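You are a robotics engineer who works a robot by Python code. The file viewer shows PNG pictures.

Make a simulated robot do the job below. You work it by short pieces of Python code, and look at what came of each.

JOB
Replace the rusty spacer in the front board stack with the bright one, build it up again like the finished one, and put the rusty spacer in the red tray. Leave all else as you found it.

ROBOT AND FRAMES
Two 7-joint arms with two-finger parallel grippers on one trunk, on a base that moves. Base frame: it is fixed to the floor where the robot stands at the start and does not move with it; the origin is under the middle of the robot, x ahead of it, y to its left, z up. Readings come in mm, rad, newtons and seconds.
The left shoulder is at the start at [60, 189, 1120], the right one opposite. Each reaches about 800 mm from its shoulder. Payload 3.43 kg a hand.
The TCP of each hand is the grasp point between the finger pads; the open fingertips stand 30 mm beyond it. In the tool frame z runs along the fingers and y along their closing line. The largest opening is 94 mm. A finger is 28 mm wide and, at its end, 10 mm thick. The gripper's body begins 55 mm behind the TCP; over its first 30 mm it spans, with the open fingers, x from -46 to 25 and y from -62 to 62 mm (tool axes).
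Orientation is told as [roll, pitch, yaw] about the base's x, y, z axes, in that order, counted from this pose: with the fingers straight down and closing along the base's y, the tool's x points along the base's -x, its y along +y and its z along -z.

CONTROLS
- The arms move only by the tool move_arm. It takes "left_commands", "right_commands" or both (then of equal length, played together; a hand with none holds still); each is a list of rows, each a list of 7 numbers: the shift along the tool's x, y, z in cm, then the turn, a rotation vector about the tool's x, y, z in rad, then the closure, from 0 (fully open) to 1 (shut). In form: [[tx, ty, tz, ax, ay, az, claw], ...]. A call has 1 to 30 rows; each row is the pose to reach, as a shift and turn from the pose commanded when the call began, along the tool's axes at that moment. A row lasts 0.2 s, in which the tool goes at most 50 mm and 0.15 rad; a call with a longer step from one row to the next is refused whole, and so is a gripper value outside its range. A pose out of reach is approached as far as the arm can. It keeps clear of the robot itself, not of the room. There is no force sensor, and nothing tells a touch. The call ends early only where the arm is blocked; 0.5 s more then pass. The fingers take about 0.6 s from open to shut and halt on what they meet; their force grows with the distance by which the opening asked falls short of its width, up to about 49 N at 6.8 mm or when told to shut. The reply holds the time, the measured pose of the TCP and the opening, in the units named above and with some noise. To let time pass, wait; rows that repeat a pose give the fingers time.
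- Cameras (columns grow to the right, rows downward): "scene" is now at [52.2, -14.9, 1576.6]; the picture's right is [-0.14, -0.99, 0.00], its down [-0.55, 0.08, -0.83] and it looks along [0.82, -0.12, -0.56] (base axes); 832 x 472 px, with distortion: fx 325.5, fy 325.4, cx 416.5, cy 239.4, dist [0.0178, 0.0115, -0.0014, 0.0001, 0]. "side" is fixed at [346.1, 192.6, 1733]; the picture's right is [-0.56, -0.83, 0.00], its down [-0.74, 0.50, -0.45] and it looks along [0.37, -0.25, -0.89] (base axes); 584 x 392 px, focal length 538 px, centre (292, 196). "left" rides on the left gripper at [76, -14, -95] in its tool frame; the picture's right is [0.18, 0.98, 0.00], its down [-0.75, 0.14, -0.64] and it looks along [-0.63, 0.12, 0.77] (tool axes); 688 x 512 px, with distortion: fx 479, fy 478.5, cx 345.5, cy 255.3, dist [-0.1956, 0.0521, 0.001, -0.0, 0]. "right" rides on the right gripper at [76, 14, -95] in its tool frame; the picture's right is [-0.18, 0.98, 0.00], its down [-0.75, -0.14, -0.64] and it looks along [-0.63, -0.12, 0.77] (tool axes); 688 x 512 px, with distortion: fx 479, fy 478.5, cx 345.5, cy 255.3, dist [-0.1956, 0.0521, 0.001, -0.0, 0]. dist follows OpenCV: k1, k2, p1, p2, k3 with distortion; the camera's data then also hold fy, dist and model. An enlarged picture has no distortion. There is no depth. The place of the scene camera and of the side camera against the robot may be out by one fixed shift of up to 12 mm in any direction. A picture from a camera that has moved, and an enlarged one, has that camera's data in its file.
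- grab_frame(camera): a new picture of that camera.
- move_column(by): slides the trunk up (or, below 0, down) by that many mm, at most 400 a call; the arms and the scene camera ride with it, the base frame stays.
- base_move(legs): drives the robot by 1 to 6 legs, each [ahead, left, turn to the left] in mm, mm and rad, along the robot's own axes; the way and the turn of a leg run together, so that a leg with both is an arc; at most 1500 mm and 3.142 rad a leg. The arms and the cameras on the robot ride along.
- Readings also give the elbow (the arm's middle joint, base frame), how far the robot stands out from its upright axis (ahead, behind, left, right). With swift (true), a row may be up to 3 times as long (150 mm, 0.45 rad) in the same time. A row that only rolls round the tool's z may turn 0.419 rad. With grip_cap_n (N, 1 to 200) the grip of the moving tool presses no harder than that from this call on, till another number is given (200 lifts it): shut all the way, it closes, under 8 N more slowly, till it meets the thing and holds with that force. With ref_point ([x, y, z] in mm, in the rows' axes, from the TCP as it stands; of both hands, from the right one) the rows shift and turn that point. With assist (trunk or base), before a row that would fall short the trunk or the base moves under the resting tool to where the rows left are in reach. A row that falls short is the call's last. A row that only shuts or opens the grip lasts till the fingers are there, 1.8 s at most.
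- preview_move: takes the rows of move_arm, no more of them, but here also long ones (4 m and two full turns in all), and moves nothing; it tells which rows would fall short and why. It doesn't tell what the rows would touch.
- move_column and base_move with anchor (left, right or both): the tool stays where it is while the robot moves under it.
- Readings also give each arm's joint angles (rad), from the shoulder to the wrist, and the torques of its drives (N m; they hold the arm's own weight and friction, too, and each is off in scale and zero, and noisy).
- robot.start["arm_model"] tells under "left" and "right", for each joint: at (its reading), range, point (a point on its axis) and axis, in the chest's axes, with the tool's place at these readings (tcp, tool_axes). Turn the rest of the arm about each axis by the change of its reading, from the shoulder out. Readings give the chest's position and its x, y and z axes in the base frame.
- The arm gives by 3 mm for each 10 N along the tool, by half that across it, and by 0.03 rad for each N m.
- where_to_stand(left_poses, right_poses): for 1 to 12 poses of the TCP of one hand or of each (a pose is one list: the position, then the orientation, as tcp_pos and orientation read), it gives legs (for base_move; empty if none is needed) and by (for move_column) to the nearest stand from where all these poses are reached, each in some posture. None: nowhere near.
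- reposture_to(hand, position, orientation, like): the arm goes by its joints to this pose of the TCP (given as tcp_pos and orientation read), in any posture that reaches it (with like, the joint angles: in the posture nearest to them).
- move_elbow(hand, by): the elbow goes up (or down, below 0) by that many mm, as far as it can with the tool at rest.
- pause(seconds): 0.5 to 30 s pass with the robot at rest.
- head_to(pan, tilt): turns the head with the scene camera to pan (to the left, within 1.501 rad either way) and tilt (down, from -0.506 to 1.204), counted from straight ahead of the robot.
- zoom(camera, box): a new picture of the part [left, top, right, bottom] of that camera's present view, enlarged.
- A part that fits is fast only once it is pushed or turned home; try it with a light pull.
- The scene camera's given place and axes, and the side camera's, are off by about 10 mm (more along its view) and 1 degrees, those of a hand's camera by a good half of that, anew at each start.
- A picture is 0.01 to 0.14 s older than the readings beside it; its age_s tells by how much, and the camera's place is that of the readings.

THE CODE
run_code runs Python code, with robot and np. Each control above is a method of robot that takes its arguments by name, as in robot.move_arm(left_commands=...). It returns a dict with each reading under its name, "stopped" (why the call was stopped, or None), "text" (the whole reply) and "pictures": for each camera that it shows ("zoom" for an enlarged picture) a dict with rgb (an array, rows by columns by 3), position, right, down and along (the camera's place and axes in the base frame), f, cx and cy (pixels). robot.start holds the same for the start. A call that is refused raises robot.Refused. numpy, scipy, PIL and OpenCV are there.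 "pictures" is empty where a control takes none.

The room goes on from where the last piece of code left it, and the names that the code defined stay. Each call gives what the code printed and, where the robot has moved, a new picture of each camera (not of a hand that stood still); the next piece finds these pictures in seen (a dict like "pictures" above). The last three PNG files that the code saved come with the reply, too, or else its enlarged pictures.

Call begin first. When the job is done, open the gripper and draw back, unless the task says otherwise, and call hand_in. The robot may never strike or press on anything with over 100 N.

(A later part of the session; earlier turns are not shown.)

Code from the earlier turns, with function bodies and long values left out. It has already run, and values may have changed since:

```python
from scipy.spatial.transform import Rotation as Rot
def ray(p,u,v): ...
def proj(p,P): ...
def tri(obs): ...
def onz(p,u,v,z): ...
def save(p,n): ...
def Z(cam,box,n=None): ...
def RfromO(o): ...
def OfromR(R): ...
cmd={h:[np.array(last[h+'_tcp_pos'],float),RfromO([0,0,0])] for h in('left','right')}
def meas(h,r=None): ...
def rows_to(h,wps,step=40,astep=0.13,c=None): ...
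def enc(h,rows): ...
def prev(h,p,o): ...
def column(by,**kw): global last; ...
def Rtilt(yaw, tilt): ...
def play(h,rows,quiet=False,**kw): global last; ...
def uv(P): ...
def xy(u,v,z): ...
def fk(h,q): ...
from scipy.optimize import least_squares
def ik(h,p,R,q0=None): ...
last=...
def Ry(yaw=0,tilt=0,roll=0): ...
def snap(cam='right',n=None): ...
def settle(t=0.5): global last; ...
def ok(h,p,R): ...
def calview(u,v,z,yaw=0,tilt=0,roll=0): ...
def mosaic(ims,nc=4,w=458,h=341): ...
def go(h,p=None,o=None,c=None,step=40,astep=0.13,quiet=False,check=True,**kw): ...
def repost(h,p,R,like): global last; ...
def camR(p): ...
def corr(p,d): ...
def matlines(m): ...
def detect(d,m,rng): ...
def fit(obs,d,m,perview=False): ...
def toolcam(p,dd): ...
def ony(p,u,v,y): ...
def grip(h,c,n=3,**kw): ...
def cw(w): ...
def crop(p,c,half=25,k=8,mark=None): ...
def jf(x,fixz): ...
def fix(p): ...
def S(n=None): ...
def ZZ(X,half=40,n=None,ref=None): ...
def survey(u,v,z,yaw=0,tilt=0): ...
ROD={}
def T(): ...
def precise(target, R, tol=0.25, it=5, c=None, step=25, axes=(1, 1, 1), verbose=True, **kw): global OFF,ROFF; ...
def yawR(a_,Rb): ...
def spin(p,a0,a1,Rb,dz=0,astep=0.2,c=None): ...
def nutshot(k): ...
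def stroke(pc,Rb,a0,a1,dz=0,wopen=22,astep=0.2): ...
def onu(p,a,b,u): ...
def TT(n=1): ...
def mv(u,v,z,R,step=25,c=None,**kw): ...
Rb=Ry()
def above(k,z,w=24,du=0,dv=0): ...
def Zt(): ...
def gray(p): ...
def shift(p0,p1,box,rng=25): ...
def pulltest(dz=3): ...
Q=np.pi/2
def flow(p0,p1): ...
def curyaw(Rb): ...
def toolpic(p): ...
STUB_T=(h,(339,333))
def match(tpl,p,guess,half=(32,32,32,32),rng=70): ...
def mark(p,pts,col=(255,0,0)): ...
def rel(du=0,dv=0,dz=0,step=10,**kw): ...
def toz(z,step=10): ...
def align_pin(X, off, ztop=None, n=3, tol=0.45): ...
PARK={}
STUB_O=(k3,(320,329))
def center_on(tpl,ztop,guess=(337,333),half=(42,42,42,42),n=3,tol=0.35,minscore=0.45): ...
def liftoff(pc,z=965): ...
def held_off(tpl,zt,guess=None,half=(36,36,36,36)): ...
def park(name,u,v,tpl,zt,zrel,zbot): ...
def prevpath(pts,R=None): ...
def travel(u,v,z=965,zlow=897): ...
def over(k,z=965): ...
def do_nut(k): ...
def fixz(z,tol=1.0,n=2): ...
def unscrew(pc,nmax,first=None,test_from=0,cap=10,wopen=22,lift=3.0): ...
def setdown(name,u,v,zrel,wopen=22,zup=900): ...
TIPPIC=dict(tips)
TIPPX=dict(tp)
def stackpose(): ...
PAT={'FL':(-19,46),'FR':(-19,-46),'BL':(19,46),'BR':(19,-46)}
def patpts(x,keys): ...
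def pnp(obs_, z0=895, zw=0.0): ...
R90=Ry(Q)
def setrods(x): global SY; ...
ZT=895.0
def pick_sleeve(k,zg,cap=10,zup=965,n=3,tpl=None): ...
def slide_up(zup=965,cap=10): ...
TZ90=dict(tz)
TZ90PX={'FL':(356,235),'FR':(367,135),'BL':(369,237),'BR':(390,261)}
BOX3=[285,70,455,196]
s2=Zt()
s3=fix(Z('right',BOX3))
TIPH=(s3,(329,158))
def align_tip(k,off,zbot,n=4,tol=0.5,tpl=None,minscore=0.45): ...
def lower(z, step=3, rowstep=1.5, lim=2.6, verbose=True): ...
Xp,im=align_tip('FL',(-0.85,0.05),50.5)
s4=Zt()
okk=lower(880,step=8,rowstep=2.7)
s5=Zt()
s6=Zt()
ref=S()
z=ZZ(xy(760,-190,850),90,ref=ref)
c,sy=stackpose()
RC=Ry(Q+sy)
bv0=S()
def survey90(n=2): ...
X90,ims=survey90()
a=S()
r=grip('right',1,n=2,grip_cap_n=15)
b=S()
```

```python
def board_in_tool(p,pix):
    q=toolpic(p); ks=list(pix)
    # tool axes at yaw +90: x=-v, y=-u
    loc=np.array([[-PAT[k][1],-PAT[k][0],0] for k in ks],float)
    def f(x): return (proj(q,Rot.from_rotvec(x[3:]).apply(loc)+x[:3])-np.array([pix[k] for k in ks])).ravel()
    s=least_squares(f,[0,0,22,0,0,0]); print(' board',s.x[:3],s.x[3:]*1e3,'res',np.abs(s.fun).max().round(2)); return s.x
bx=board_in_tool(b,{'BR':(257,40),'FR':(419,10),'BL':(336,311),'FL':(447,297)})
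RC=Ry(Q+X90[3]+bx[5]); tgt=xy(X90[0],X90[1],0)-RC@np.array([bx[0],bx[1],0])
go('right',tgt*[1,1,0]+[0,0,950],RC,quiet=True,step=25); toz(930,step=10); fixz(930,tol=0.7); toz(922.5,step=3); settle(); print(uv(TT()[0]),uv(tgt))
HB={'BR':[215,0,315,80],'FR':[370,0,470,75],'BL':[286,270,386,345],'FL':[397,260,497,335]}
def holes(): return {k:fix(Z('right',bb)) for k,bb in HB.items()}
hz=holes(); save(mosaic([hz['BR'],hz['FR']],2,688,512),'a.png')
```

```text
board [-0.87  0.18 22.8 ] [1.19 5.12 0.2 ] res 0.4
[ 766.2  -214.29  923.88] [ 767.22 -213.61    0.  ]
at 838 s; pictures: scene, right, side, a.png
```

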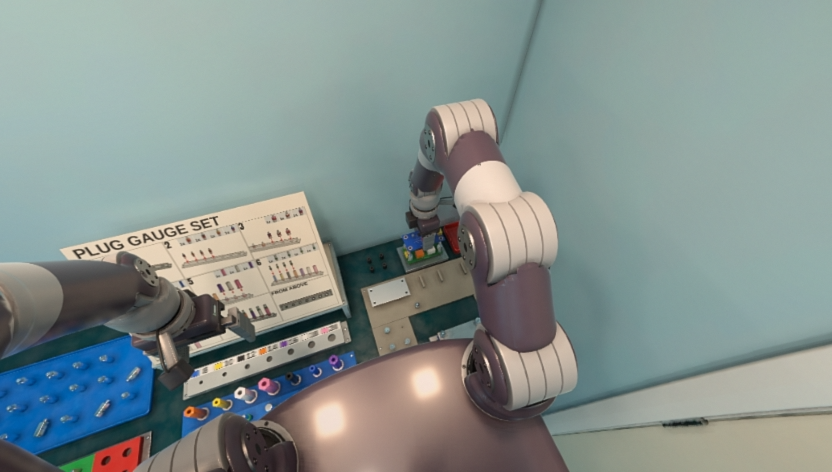

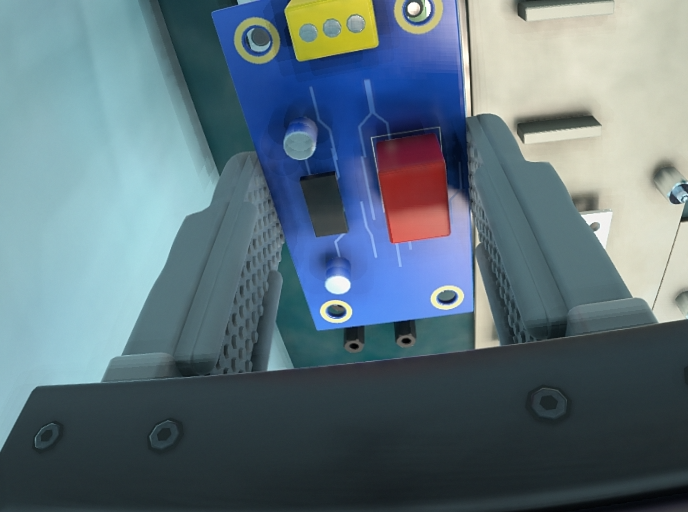

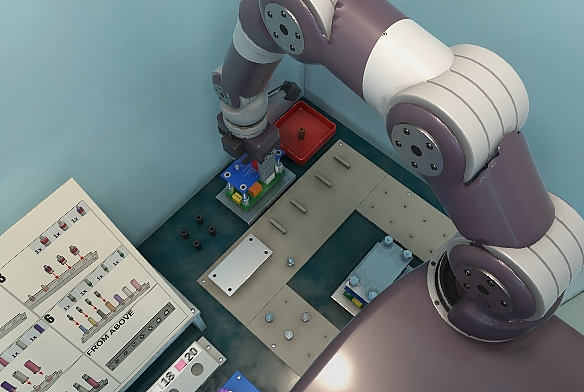

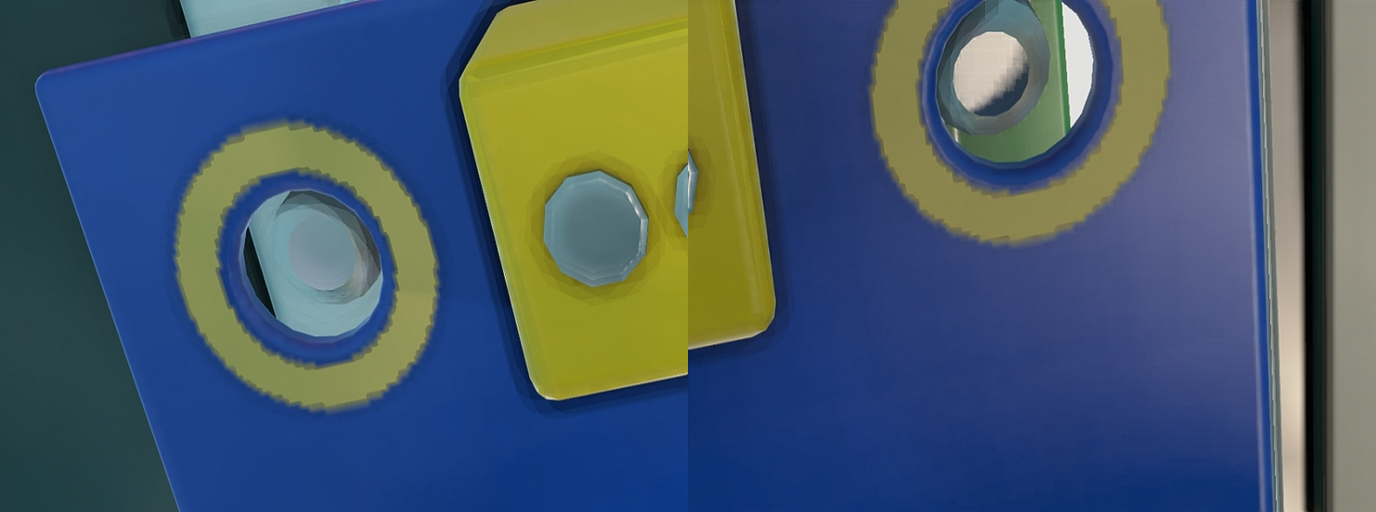

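```python
def hole_err(hz,tip,hole,zb):
    es=[]
    for k in tip:
        p=hz[k]; zt=TT()[0][2]; q=toolpic(p); a=onz(q,*hole[k],zb); b=onz(q,*tip[k],zt-ZT); print(' ',k,a,b); es.append(uv(p['T'][1]@((b-a)*[1,1,0]))[:2])
    print(' err',es); return np.mean(es,0)
e=hole_err(hz,{'BR':(322,254),'FR':(304,74)},{'BR':(308,266),'FR':(332,80)},22.8)
rel(e[0]*0.8,e[1]*0.8); settle()
okk=lower(910,step=2.5,rowstep=1.25); a=S(); print(okk); save(a,'a.png') if not okk else None
```

```text
BR [ 45.1  -18.87  22.8 ] [ 44.17 -19.62  28.88]
  FR [45.12 19.1  22.8 ] [44.25 18.55 28.88]
 err [array([0.73, 0.94]), array([0.54, 0.88])]
 lower 920:+1.2/-14.6 918:+0.1/-14.7 915:-0.5/-14.8 912:+0.5/-14.4 910:+0.6/-14.8
True
at 842 s; pictures: scene, right, side
```

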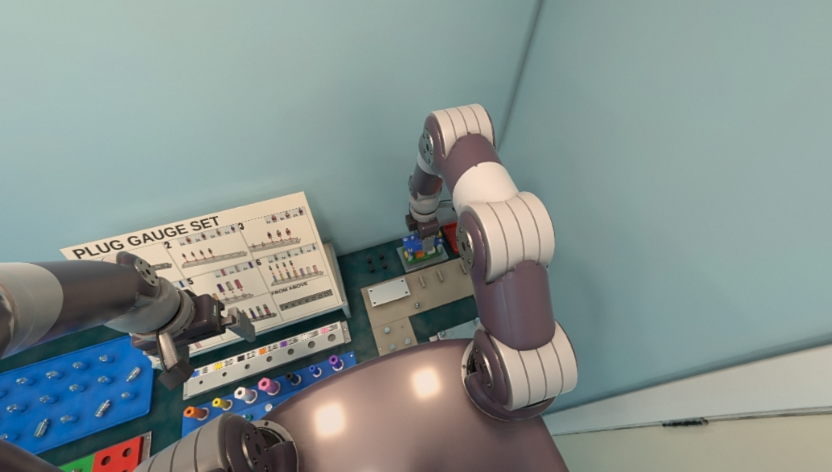

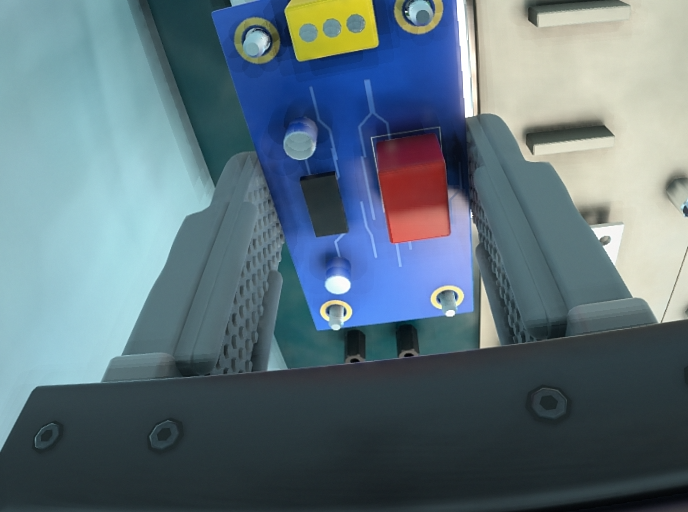

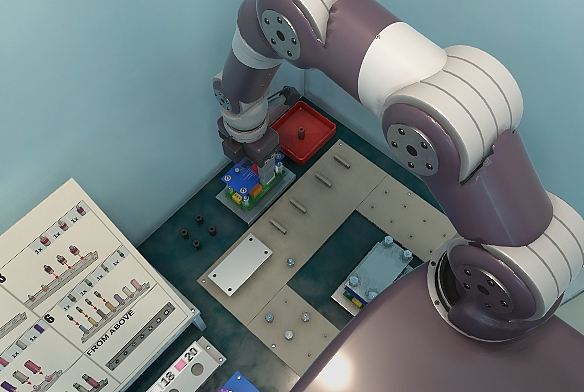

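```python
okk=lower(883,step=6,rowstep=2); assert okk
a=S(); grip('right',cw(68)); b=S(); toz(955,step=12)
go('right',xy(750,-150,965),Rb,quiet=True,c=cw(22)); grip('right',cw(22),n=1)
def goto_park(name,zg):
    u,v,_=uv(PARK[name]); travel(u,v); grip('right',cw(22),n=1); toz(zg+30,step=20); fixz(zg+30); toz(zg,step=8); fixz(zg,tol=0.7); settle()
goto_park('bFL',844.7); bk=Zt()
save(mosaic([a,b],2,400,298),'a.png'); save(bk,'b.png')
```

```text
lower 904:+0.5/-14.2 898:-0.5/-14.7 892:-0.0/-15.1 886:-0.1/-14.5 883:+1.4/-13.8
at 857 s; pictures: scene, right, side, a.png, b.png
```

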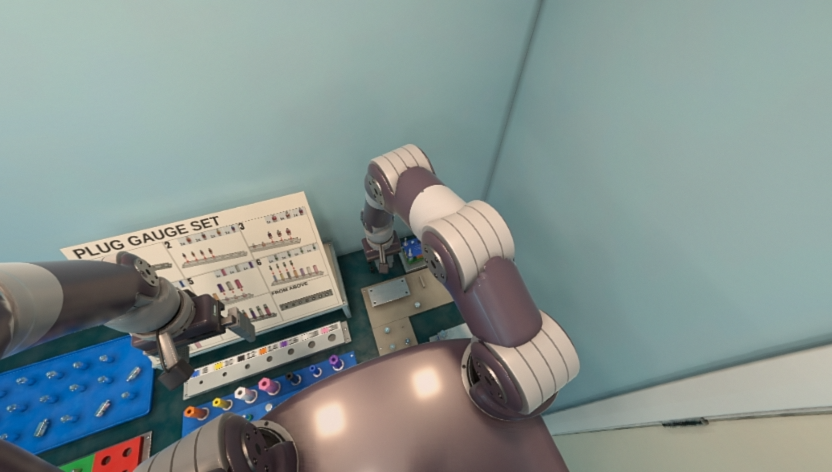

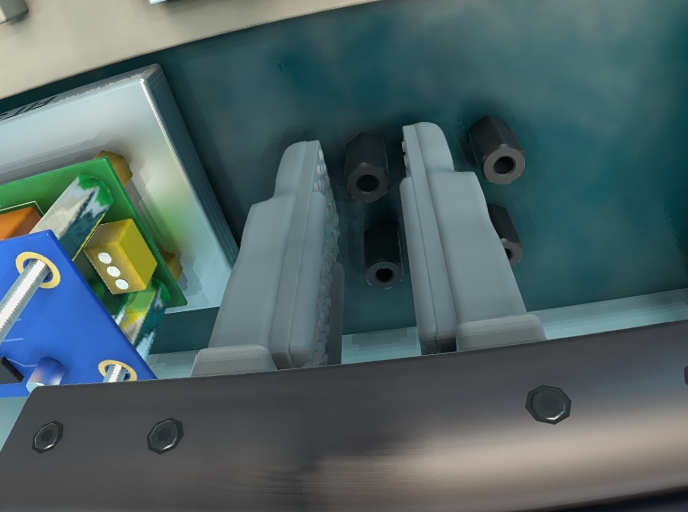

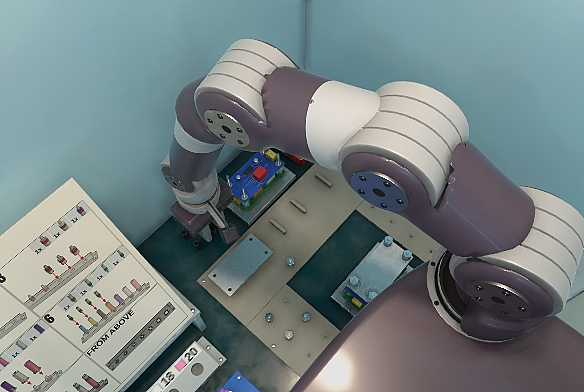

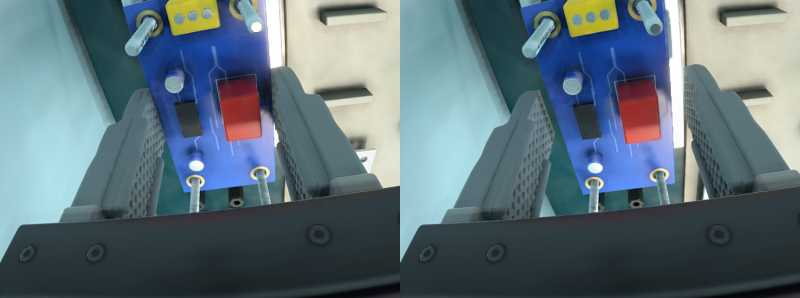

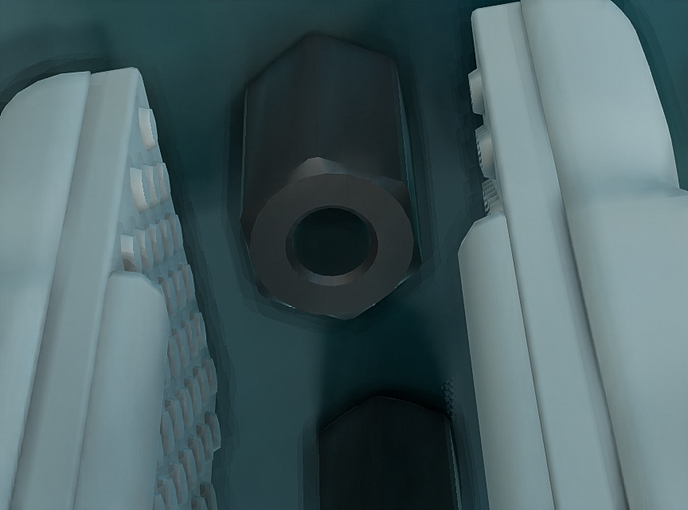

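```python
BLK_T=(bk,(332,245))
def put_sleeve(k,off,zbot,zfinal,tpl=None,minscore=0.45):
    zh=ZT+zbot+23
    u,v,_=uv(ROD[k]); toz(max(zh,955),step=15); go('right',xy(u+off[0],v-off[1],max(zh,955)),Rb,quiet=True,step=30); toz(zh); fixz(zh,tol=0.7)
    Xp,im=align_tip(k,off,zbot,tpl=tpl,minscore=minscore); h0=Zt()
    toz(ZT+zbot+3.5,step=5); settle()
    if not lower(ZT+zbot-8.5): save(mosaic([im,h0,Zt()],3,516,384),'a.png'); raise RuntimeError('blocked')
    return im,h0,Zt()
def grab_black():
    zt=TT()[0][2]-822.8; o,h_,c=held_off(BLK_T,zt,half=(70,70,70,70))
    r=grip('right',1,n=1,grip_cap_n=12); h1=Zt(); c1,v1=match(BLK_T,h1,c,(70,70,25,70),rng=30); o1=onz(toolpic(h1),*c1,zt); print(' gripped',r['right_gripper_width'],c1,v1,o1)
    toz(cmd['right'][0][2]+8,step=3); toz(955,step=15); return o1[:2],zt+22,mark(h1,c1)
o,zb,h1=grab_black()
im,h0,h2=put_sleeve('FL',o,zb,904.7)
save(mosaic([h1,im,h0,h2],4,400,298),'a.png')
```

```text
held px [332. 245.] score 1.0 off [ 1.84  0.15 21.63]
 gripped 11.4 [335. 254.] 0.92 [ 1.09  0.24 21.63]
 tip [ 745.97 -167.18  895.  ] score 0.64 err [-1.23  0.62]
 tip [ 747.06 -166.85  895.  ] score 0.64 err [0.59 0.67]
 tip [ 747.03 -166.9   895.  ] score 0.65 err [0.44 0.14]
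 lower 939:+0.3/-13.6 936:-0.2/-14.0 933:+0.3/-14.0 930:-0.1/-13.8
at 870 s; pictures: scene, right, side, a.png
```

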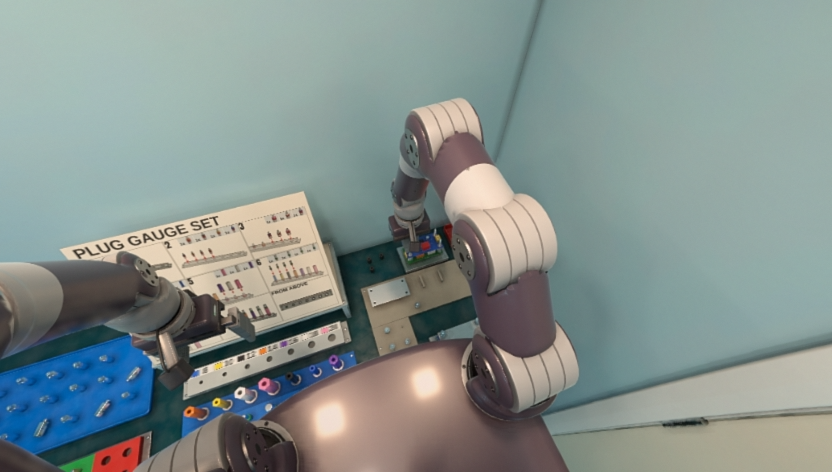

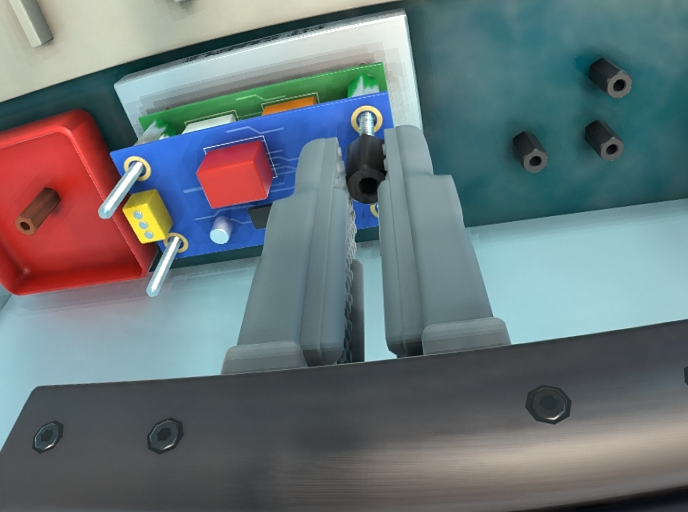

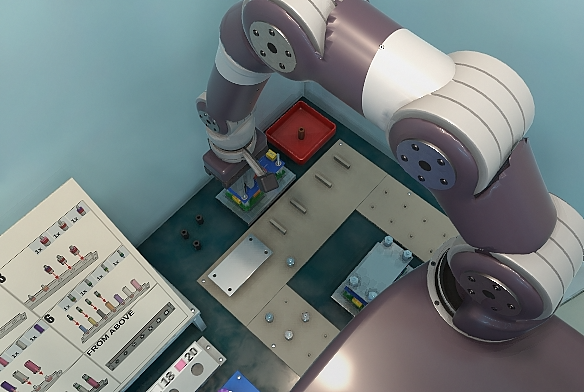

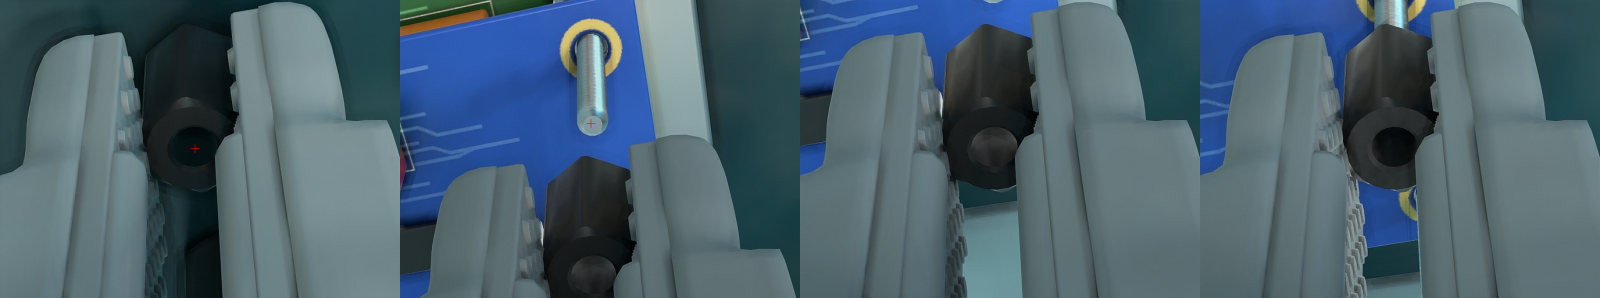

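```python
def seat(zfinal):
    assert lower(zfinal,step=7,rowstep=2.4,verbose=False); grip('right',cw(21)); a=Zt(); toz(955,step=12); return a
out=[seat(904.5)]
for k in ('FR','BL','BR'):
    goto_park('b'+k,844.7); o,zb,h1=grab_black()
    im,h0,h2=put_sleeve(k,o,zb,904.7)
    ca,va=match(BLK_T,h0,(335,254),(70,70,25,70),rng=30); cb,vb=match(BLK_T,h2,(335,254),(70,70,25,70),rng=30); print(' shift',ca,cb,va,vb)
    if np.linalg.norm(ca-cb)>12: save(mosaic([im,h0,h2],3,516,384),'a.png'); raise RuntimeError('shifted')
    out+=[im,h2,seat(861+zb)]
go('right',xy(727,-212,965),Rb,quiet=True,c=cw(66)); grip('right',cw(66),n=1)
save(mosaic(out[1:]+out[:1],5,320,238),'a.png')
```

```text
held px [343. 253.] score 0.98 off [ 0.78  0.76 22.12]
 gripped 11.1 [338. 245.] 0.95 [ 1.48  0.52 22.12]
 tip [ 749.39 -259.39  895.  ] score 0.76 err [-0.27  1.45]
 tip [ 747.65 -260.03  895.  ] score 0.78 err [-0.28  0.39]
 lower 940:+0.7/-14.1 937:+0.2/-13.9 934:+1.4/-14.0 931:+1.5/-14.4
 shift [347. 284.] [345. 241.] 0.39 0.51
Traceback (most recent call last):
  File "code91", line 9, in <module>
    if np.linalg.norm(ca-cb)>12: save(mosaic([im,h0,h2],3,516,384),'a.png'); raise RuntimeError('shifted')
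                                                                             ^^^^^^^^^^^^^^^^^^^^^^^^^^^^^
RuntimeError: shifted
at 895 s; pictures: scene, right, side, a.png
```

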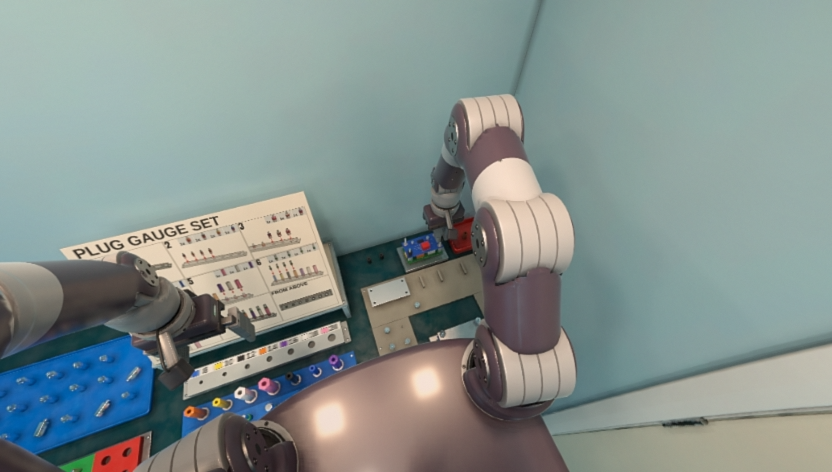

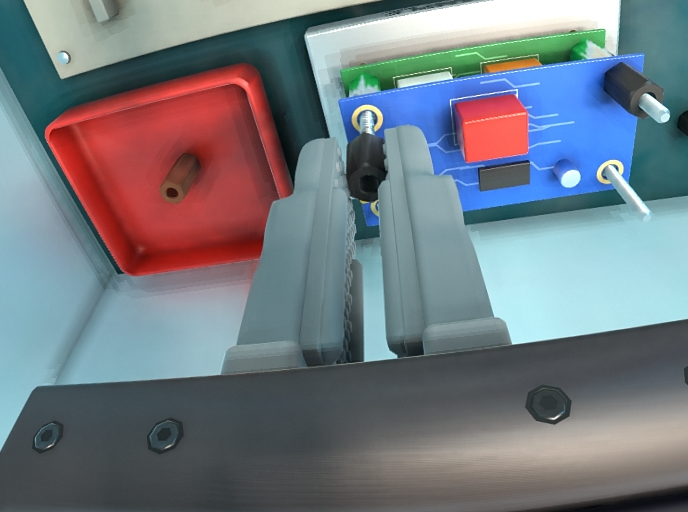

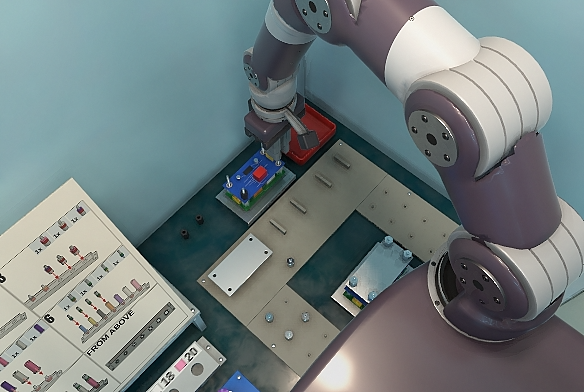

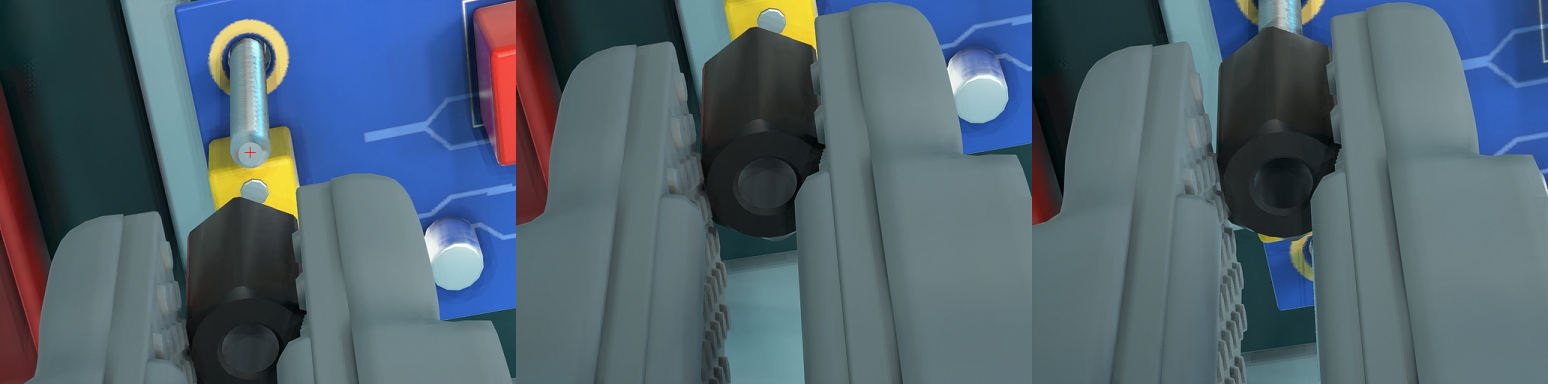

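```python
def moved(h0,h2,c=(325,170),half=(60,45,55,45)):
    cb,vb=match((h0,c),h2,c,half,rng=35); print(' shift',cb-c,vb); return np.linalg.norm(cb-np.array(c))
moved(h0,h2)
out+=[im,h2,seat(861+zb)]
for k in ('BL','BR'):
    goto_park('b'+k,844.7); o,zb,h1=grab_black()
    im,h0,h2=put_sleeve(k,o,zb,904.7,minscore=0.4)
    if moved(h0,h2)>12: save(mosaic([im,h0,h2],3,516,384),'a.png'); raise RuntimeError('shifted')
    out+=[im,h2,seat(861+zb)]
go('right',xy(727,-212,965),Rb,quiet=True,c=cw(66)); grip('right',cw(66),n=1)
save(mosaic(out[1:]+out[:1],5,320,238),'a.png')
```

```text
shift [ 0. -1.] 0.85
 held px [340. 271.] score 0.91 off [-0.16  0.39 21.35]
 gripped 11.6 [341. 285.] 0.88 [-1.3   0.27 21.35]
 tip [ 783.96 -167.16  895.  ] score 0.68 err [-0.05  0.85]
 tip [ 784.12 -165.86  895.  ] score 0.67 err [-0.36  0.37]
 tip [ 784.2  -165.88  895.  ] score 0.67 err [-0.35  0.46]
 tip [ 784.99 -166.87  895.  ] score 0.68 err [ 0.66 -0.4 ]
 lower 939:-0.1/-14.7 936:-1.0/-14.6 933:-1.8/-14.4 930:-1.3/-14.8
 shift [ 0. -4.] 0.95
 held px [345. 258.] score 0.92 off [ 0.82  0.9  21.34]
 gripped 11.9 [337. 261.] 0.94 [ 0.68  0.31 21.34]
 tip [ 786.23 -258.18  895.  ] score 0.68 err [-1.33  0.97]
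 tip [ 786.2  -258.53  895.  ] score 0.69 err [0.59 0.11]
 tip [ 786.2  -258.53  895.  ] score 0.69 err [0.59 0.11]
 tip [ 786.04 -257.92  895.  ] score 0.68 err [-0.5  -0.62]
 lower 939:-0.2/-14.9 936:+0.1/-15.1 933:+0.0/-15.5 930:-0.8/-15.1
 shift [  4. -35.] 0.84
Traceback (most recent call last):
  File "code92", line 9, in <module>
    if moved(h0,h2)>12: save(mosaic([im,h0,h2],3,516,384),'a.png'); raise RuntimeError('shifted')
                                                                    ^^^^^^^^^^^^^^^^^^^^^^^^^^^^^
RuntimeError: shifted
at 948 s; pictures: scene, right, side, a.png
```

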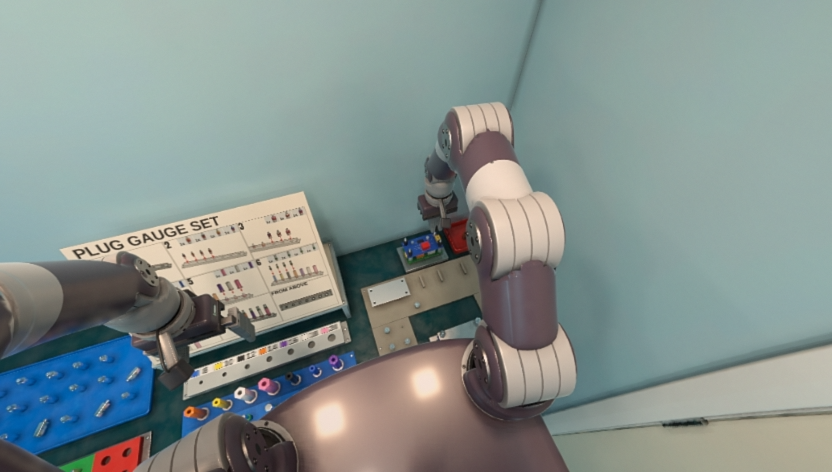

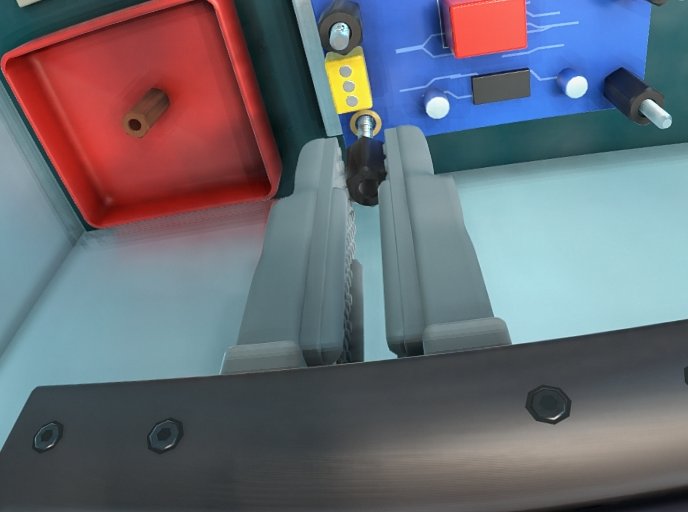

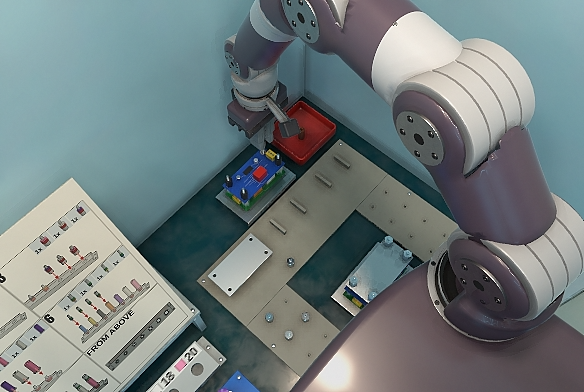

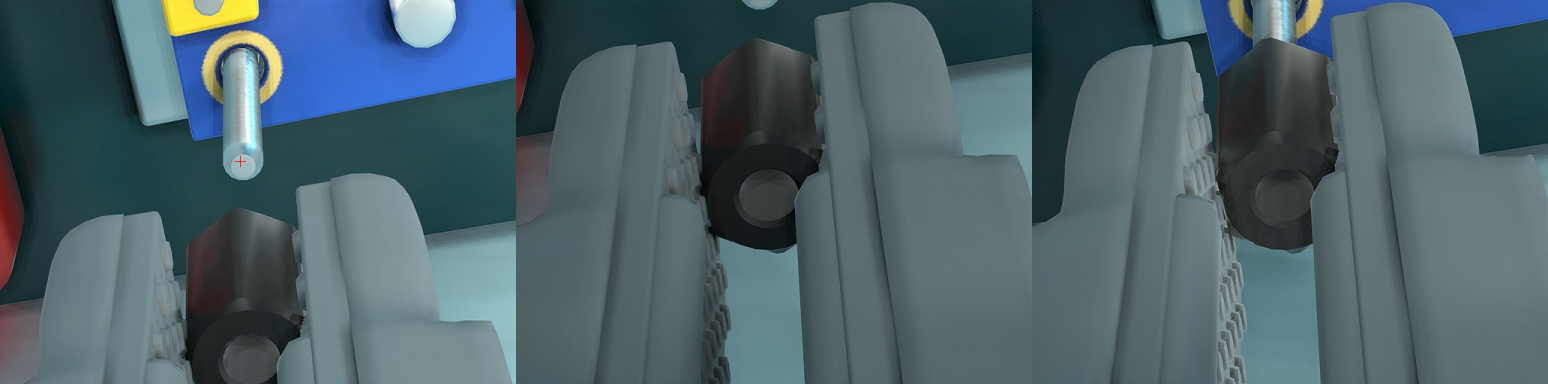

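```python
s_=seat(861+zb)
go('right',xy(727,-212,965),Rb,quiet=True,c=cw(70)); grip('right',cw(70),n=1); settle(); chk=S()
c,sy=stackpose(); go('right',xy(c[0],c[1],965),Ry(Q+sy),quiet=True)
X90,ims=survey90(); print(X90)
toz(955,step=20); go('right',PARK['cover']*[1,1,0]+[0,0,955],R90,quiet=True,c=cw(66)); toz(862,step=20); fixz(862); toz(842.5,step=8); fixz(842.5,tol=0.7); settle(); a=S()
r=grip('right',1,n=2,grip_cap_n=20); print(r['right_gripper_width']); toz(851,step=3); toz(950,step=15); settle(); b=S()
save(mosaic(ims,4,160,160),'a.png'); save(mosaic([chk,a],2,516,384),'b.png')
```

```text
FL 0.99 FR 0.98 BL 0.98 BR 0.89  pnp [ 767.08 -212.61  894.31] yaw 0.0184 res 0.25
FL 0.98 FR 0.98 BL 0.98 BR 0.88  pnp [ 766.46 -212.09  894.58] yaw 0.0195 res 0.13
[ 766.77 -212.35  894.45    0.02]
55.4
at 974 s; pictures: scene, right, side, a.png, b.png
```

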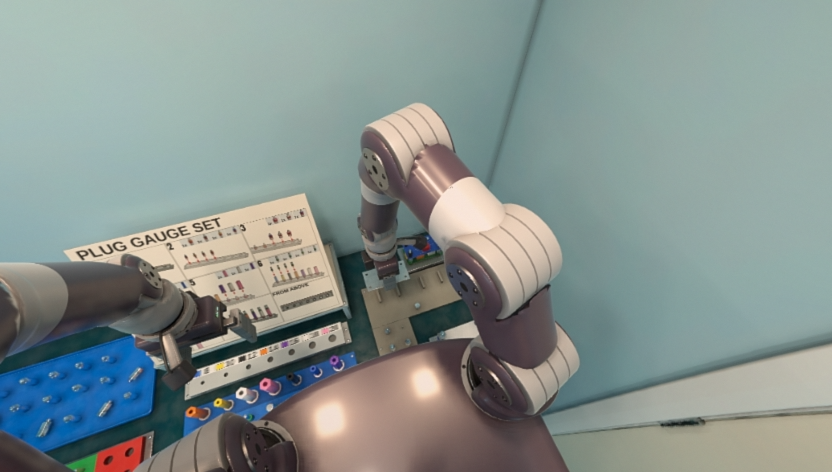

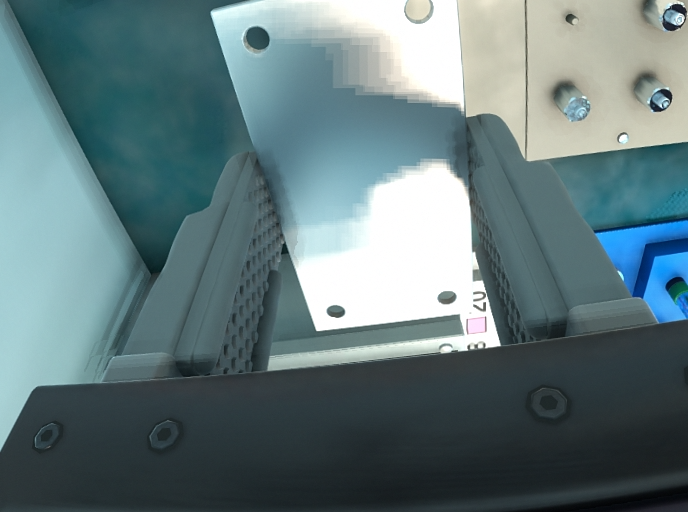

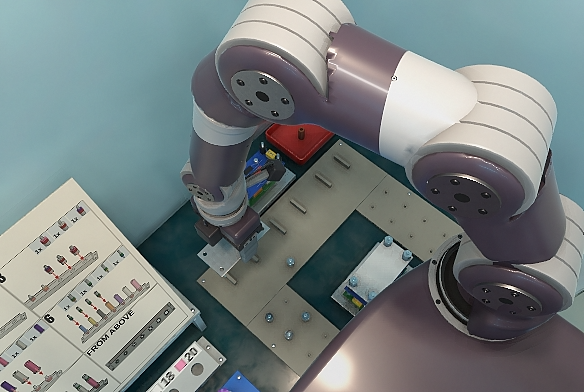

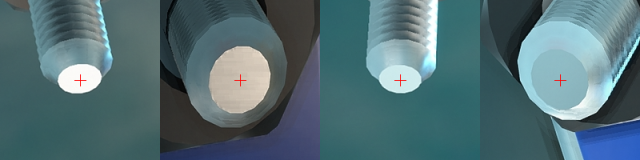

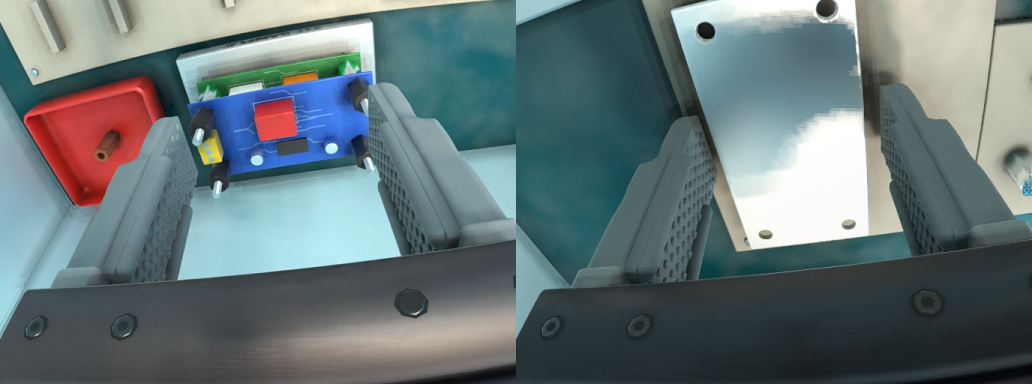

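```python
bx=board_in_tool(b,{'BR':(256.5,40),'FR':(419,10),'BL':(336,311.5),'FL':(447,297.5)})
RC=Ry(Q+X90[3]+bx[5]); tgt=xy(X90[0],X90[1],0)-RC@np.array([bx[0],bx[1],0])
go('right',tgt*[1,1,0]+[0,0,950],RC,quiet=True,step=25); toz(931,step=10); fixz(931,tol=0.7); toz(923,step=3); settle(); print(uv(TT()[0]),uv(tgt))
hz=holes(); save(mosaic([hz['BR'],hz['FR']],2,688,512),'a.png')
```

```text
board [-0.79  0.16 22.48] [0.44 5.44 0.01] res 0.45
[ 767.02 -213.73  923.84] [ 766.94 -213.13    0.  ]
at 980 s; pictures: scene, right, side, a.png
```

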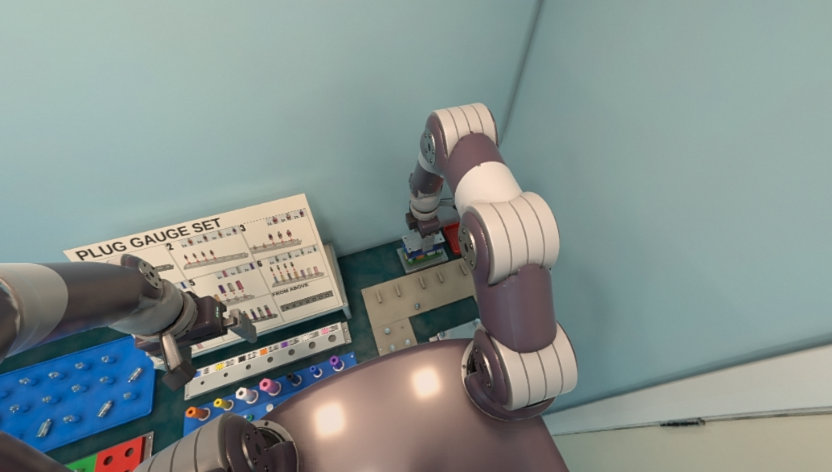

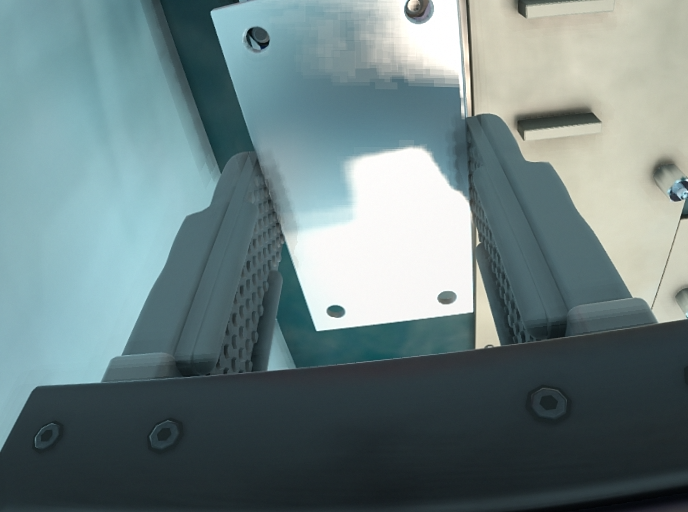

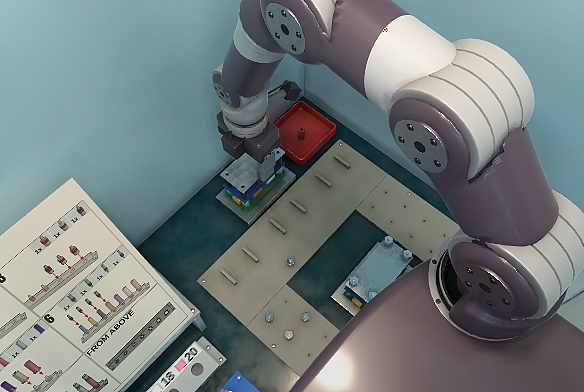

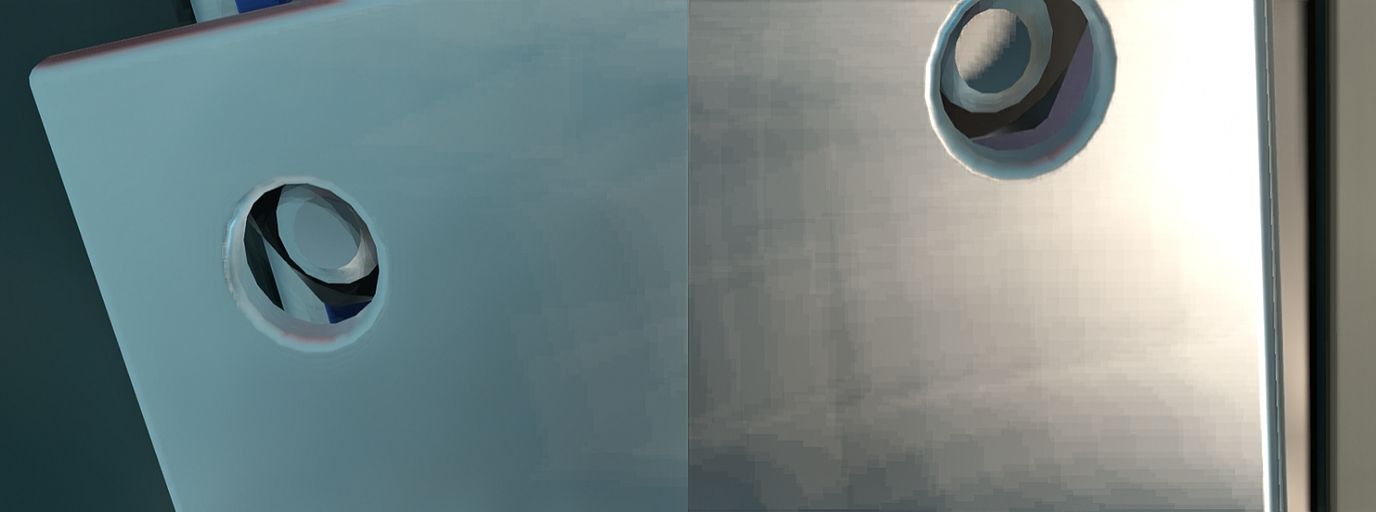

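```python
e=hole_err(hz,{'BR':(326,231),'FR':(306,50)},{'BR':(305,264),'FR':(333,78)},22.4)
rel(e[0]*0.7,e[1]*0.7); settle()
okk=lower(907,step=2.5,rowstep=1.25); a=S(); print(okk)
assert okk
grip('right',cw(70)); b=S(); toz(955,step=12)
go('right',xy(727,-212,965),Rb,quiet=True,c=cw(80)); grip('right',cw(80),n=1); settle(); ref=S()
tips={k:ZZ(ROD[k],43,ref=ref) for k in ROD}; ob={}
for k in ROD:
    cc,v=match((TIPPIC[k],TIPPX[k]),tips[k],TIPPX[k],(44,44,44,26),rng=60); ob[k]=(tips[k],*cc); print(k,cc,v,end=' ')
x=pnp(ob); setrods(x)
goto_park('nBR',841.5); nk=Zt()
save(mosaic([a,b,ref,nk],4,400,298),'a.png')
```

```text
BR [ 45.28 -18.87  22.4 ] [ 45.05 -19.15  28.84]
  FR [45.27 19.11 22.4 ] [45.08 18.7  28.84]
 err [array([0.27, 0.24]), array([0.41, 0.19])]
 lower 920:+0.7/-14.6 918:+0.8/-14.5 916:+1.1/-14.9 913:+1.5/-14.4 910:+0.6/-15.0 908:+1.5/-14.7 907:+0.5/-14.6
True
FL [331. 249.] 0.99 FR [350. 245.] 0.99 BL [332. 245.] 0.97 BR [348. 240.] 0.96  pnp [ 766.7  -212.91  894.94] yaw 0.0186 res 0.12
at 1002 s; pictures: scene, right, side, a.png
```

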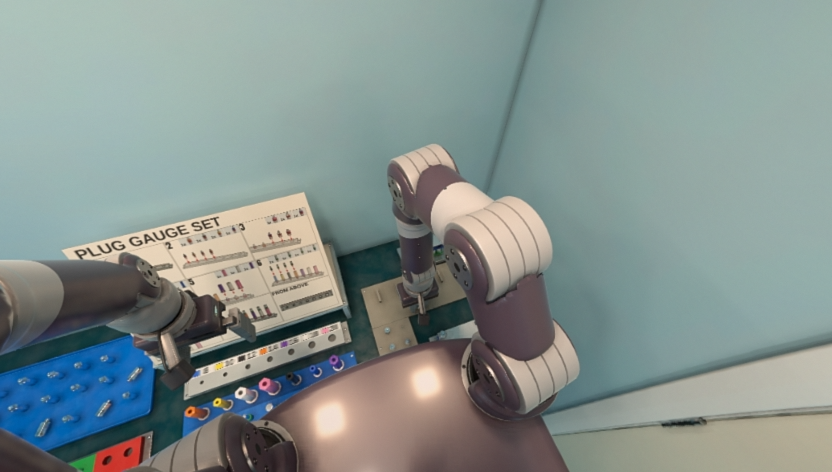

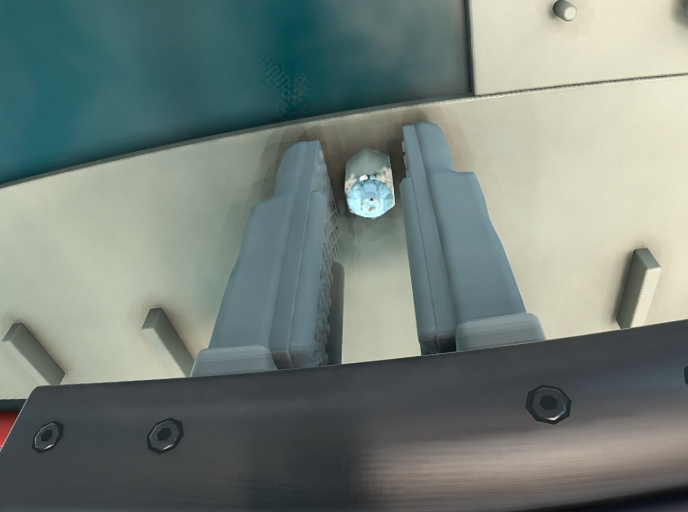

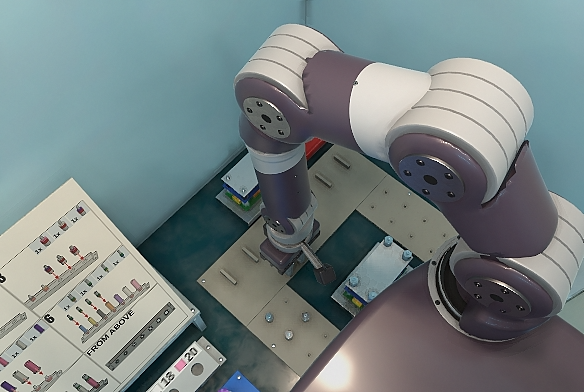

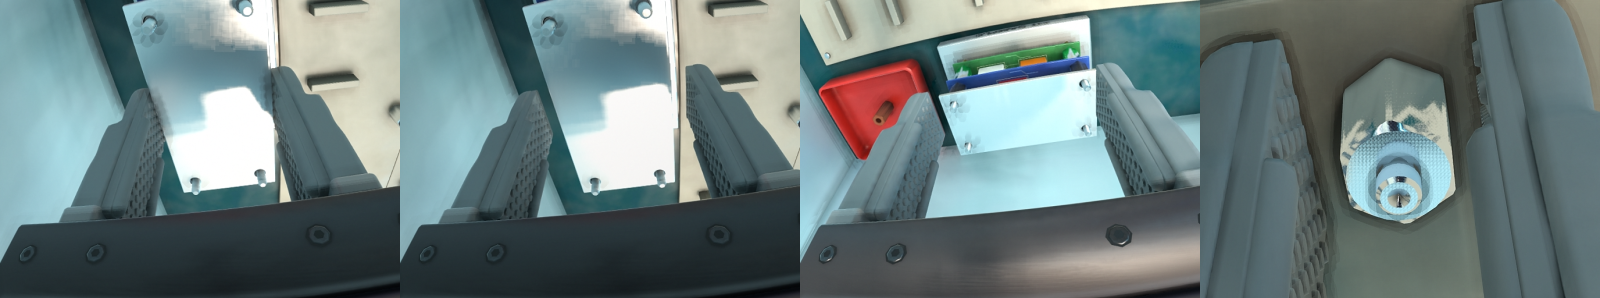

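```python
ZST=804.3+22.3
def grab_nut():
    X,im=center_on(STUB_O,ZST,n=4,tol=0.5,minscore=0.35); zt=TT()[0][2]-ZST
    r=grip('right',1,n=1,grip_cap_n=12); h1=Zt(); c1,v1=match(STUB_T,h1,(339,325),(36,36,36,36),rng=35); o1=onz(toolpic(h1),*c1,zt); print(' gripped',r['right_gripper_width'],c1,v1,o1)
    toz(cmd['right'][0][2]+12,step=3); return o1[:2],zt+22.3,mark(h1,c1)
TIPN=None
def hover_nut(k,off,zbot):
    u,v,_=uv(ROD[k]); zh=ZT+zbot+24; travel(u+off[0],v-off[1],z=962); toz(zh); fixz(zh,tol=0.7); settle()
o,zb,h1=grab_nut(); hover_nut('BR',o,zb)
g=fix(Z('right',BOX3)); c,v=match(TIPH,g,proj(g,ROD['BR'])[0],(28,34,28,21),rng=35); print(c,v)
save(mosaic([h1,mark(g,c)],2,688,512),'a.png')
```

```text
top [ 614.33 -142.66  826.6 ] px [334. 349.] score 0.39 err [ 2.13 -0.44]
 top [ 614.26 -143.47  826.6 ] px [346. 318.] score 0.38 err [-0.14  0.73]
 top [ 614.2  -143.41  826.6 ] px [339. 318.] score 0.38 err [-0.03  0.24]
 gripped 12.8 [340. 309.] 0.49 [ 1.13  0.47 14.53]
[338. 250.] 0.75
at 1013 s; pictures: scene, right, side, a.png
```

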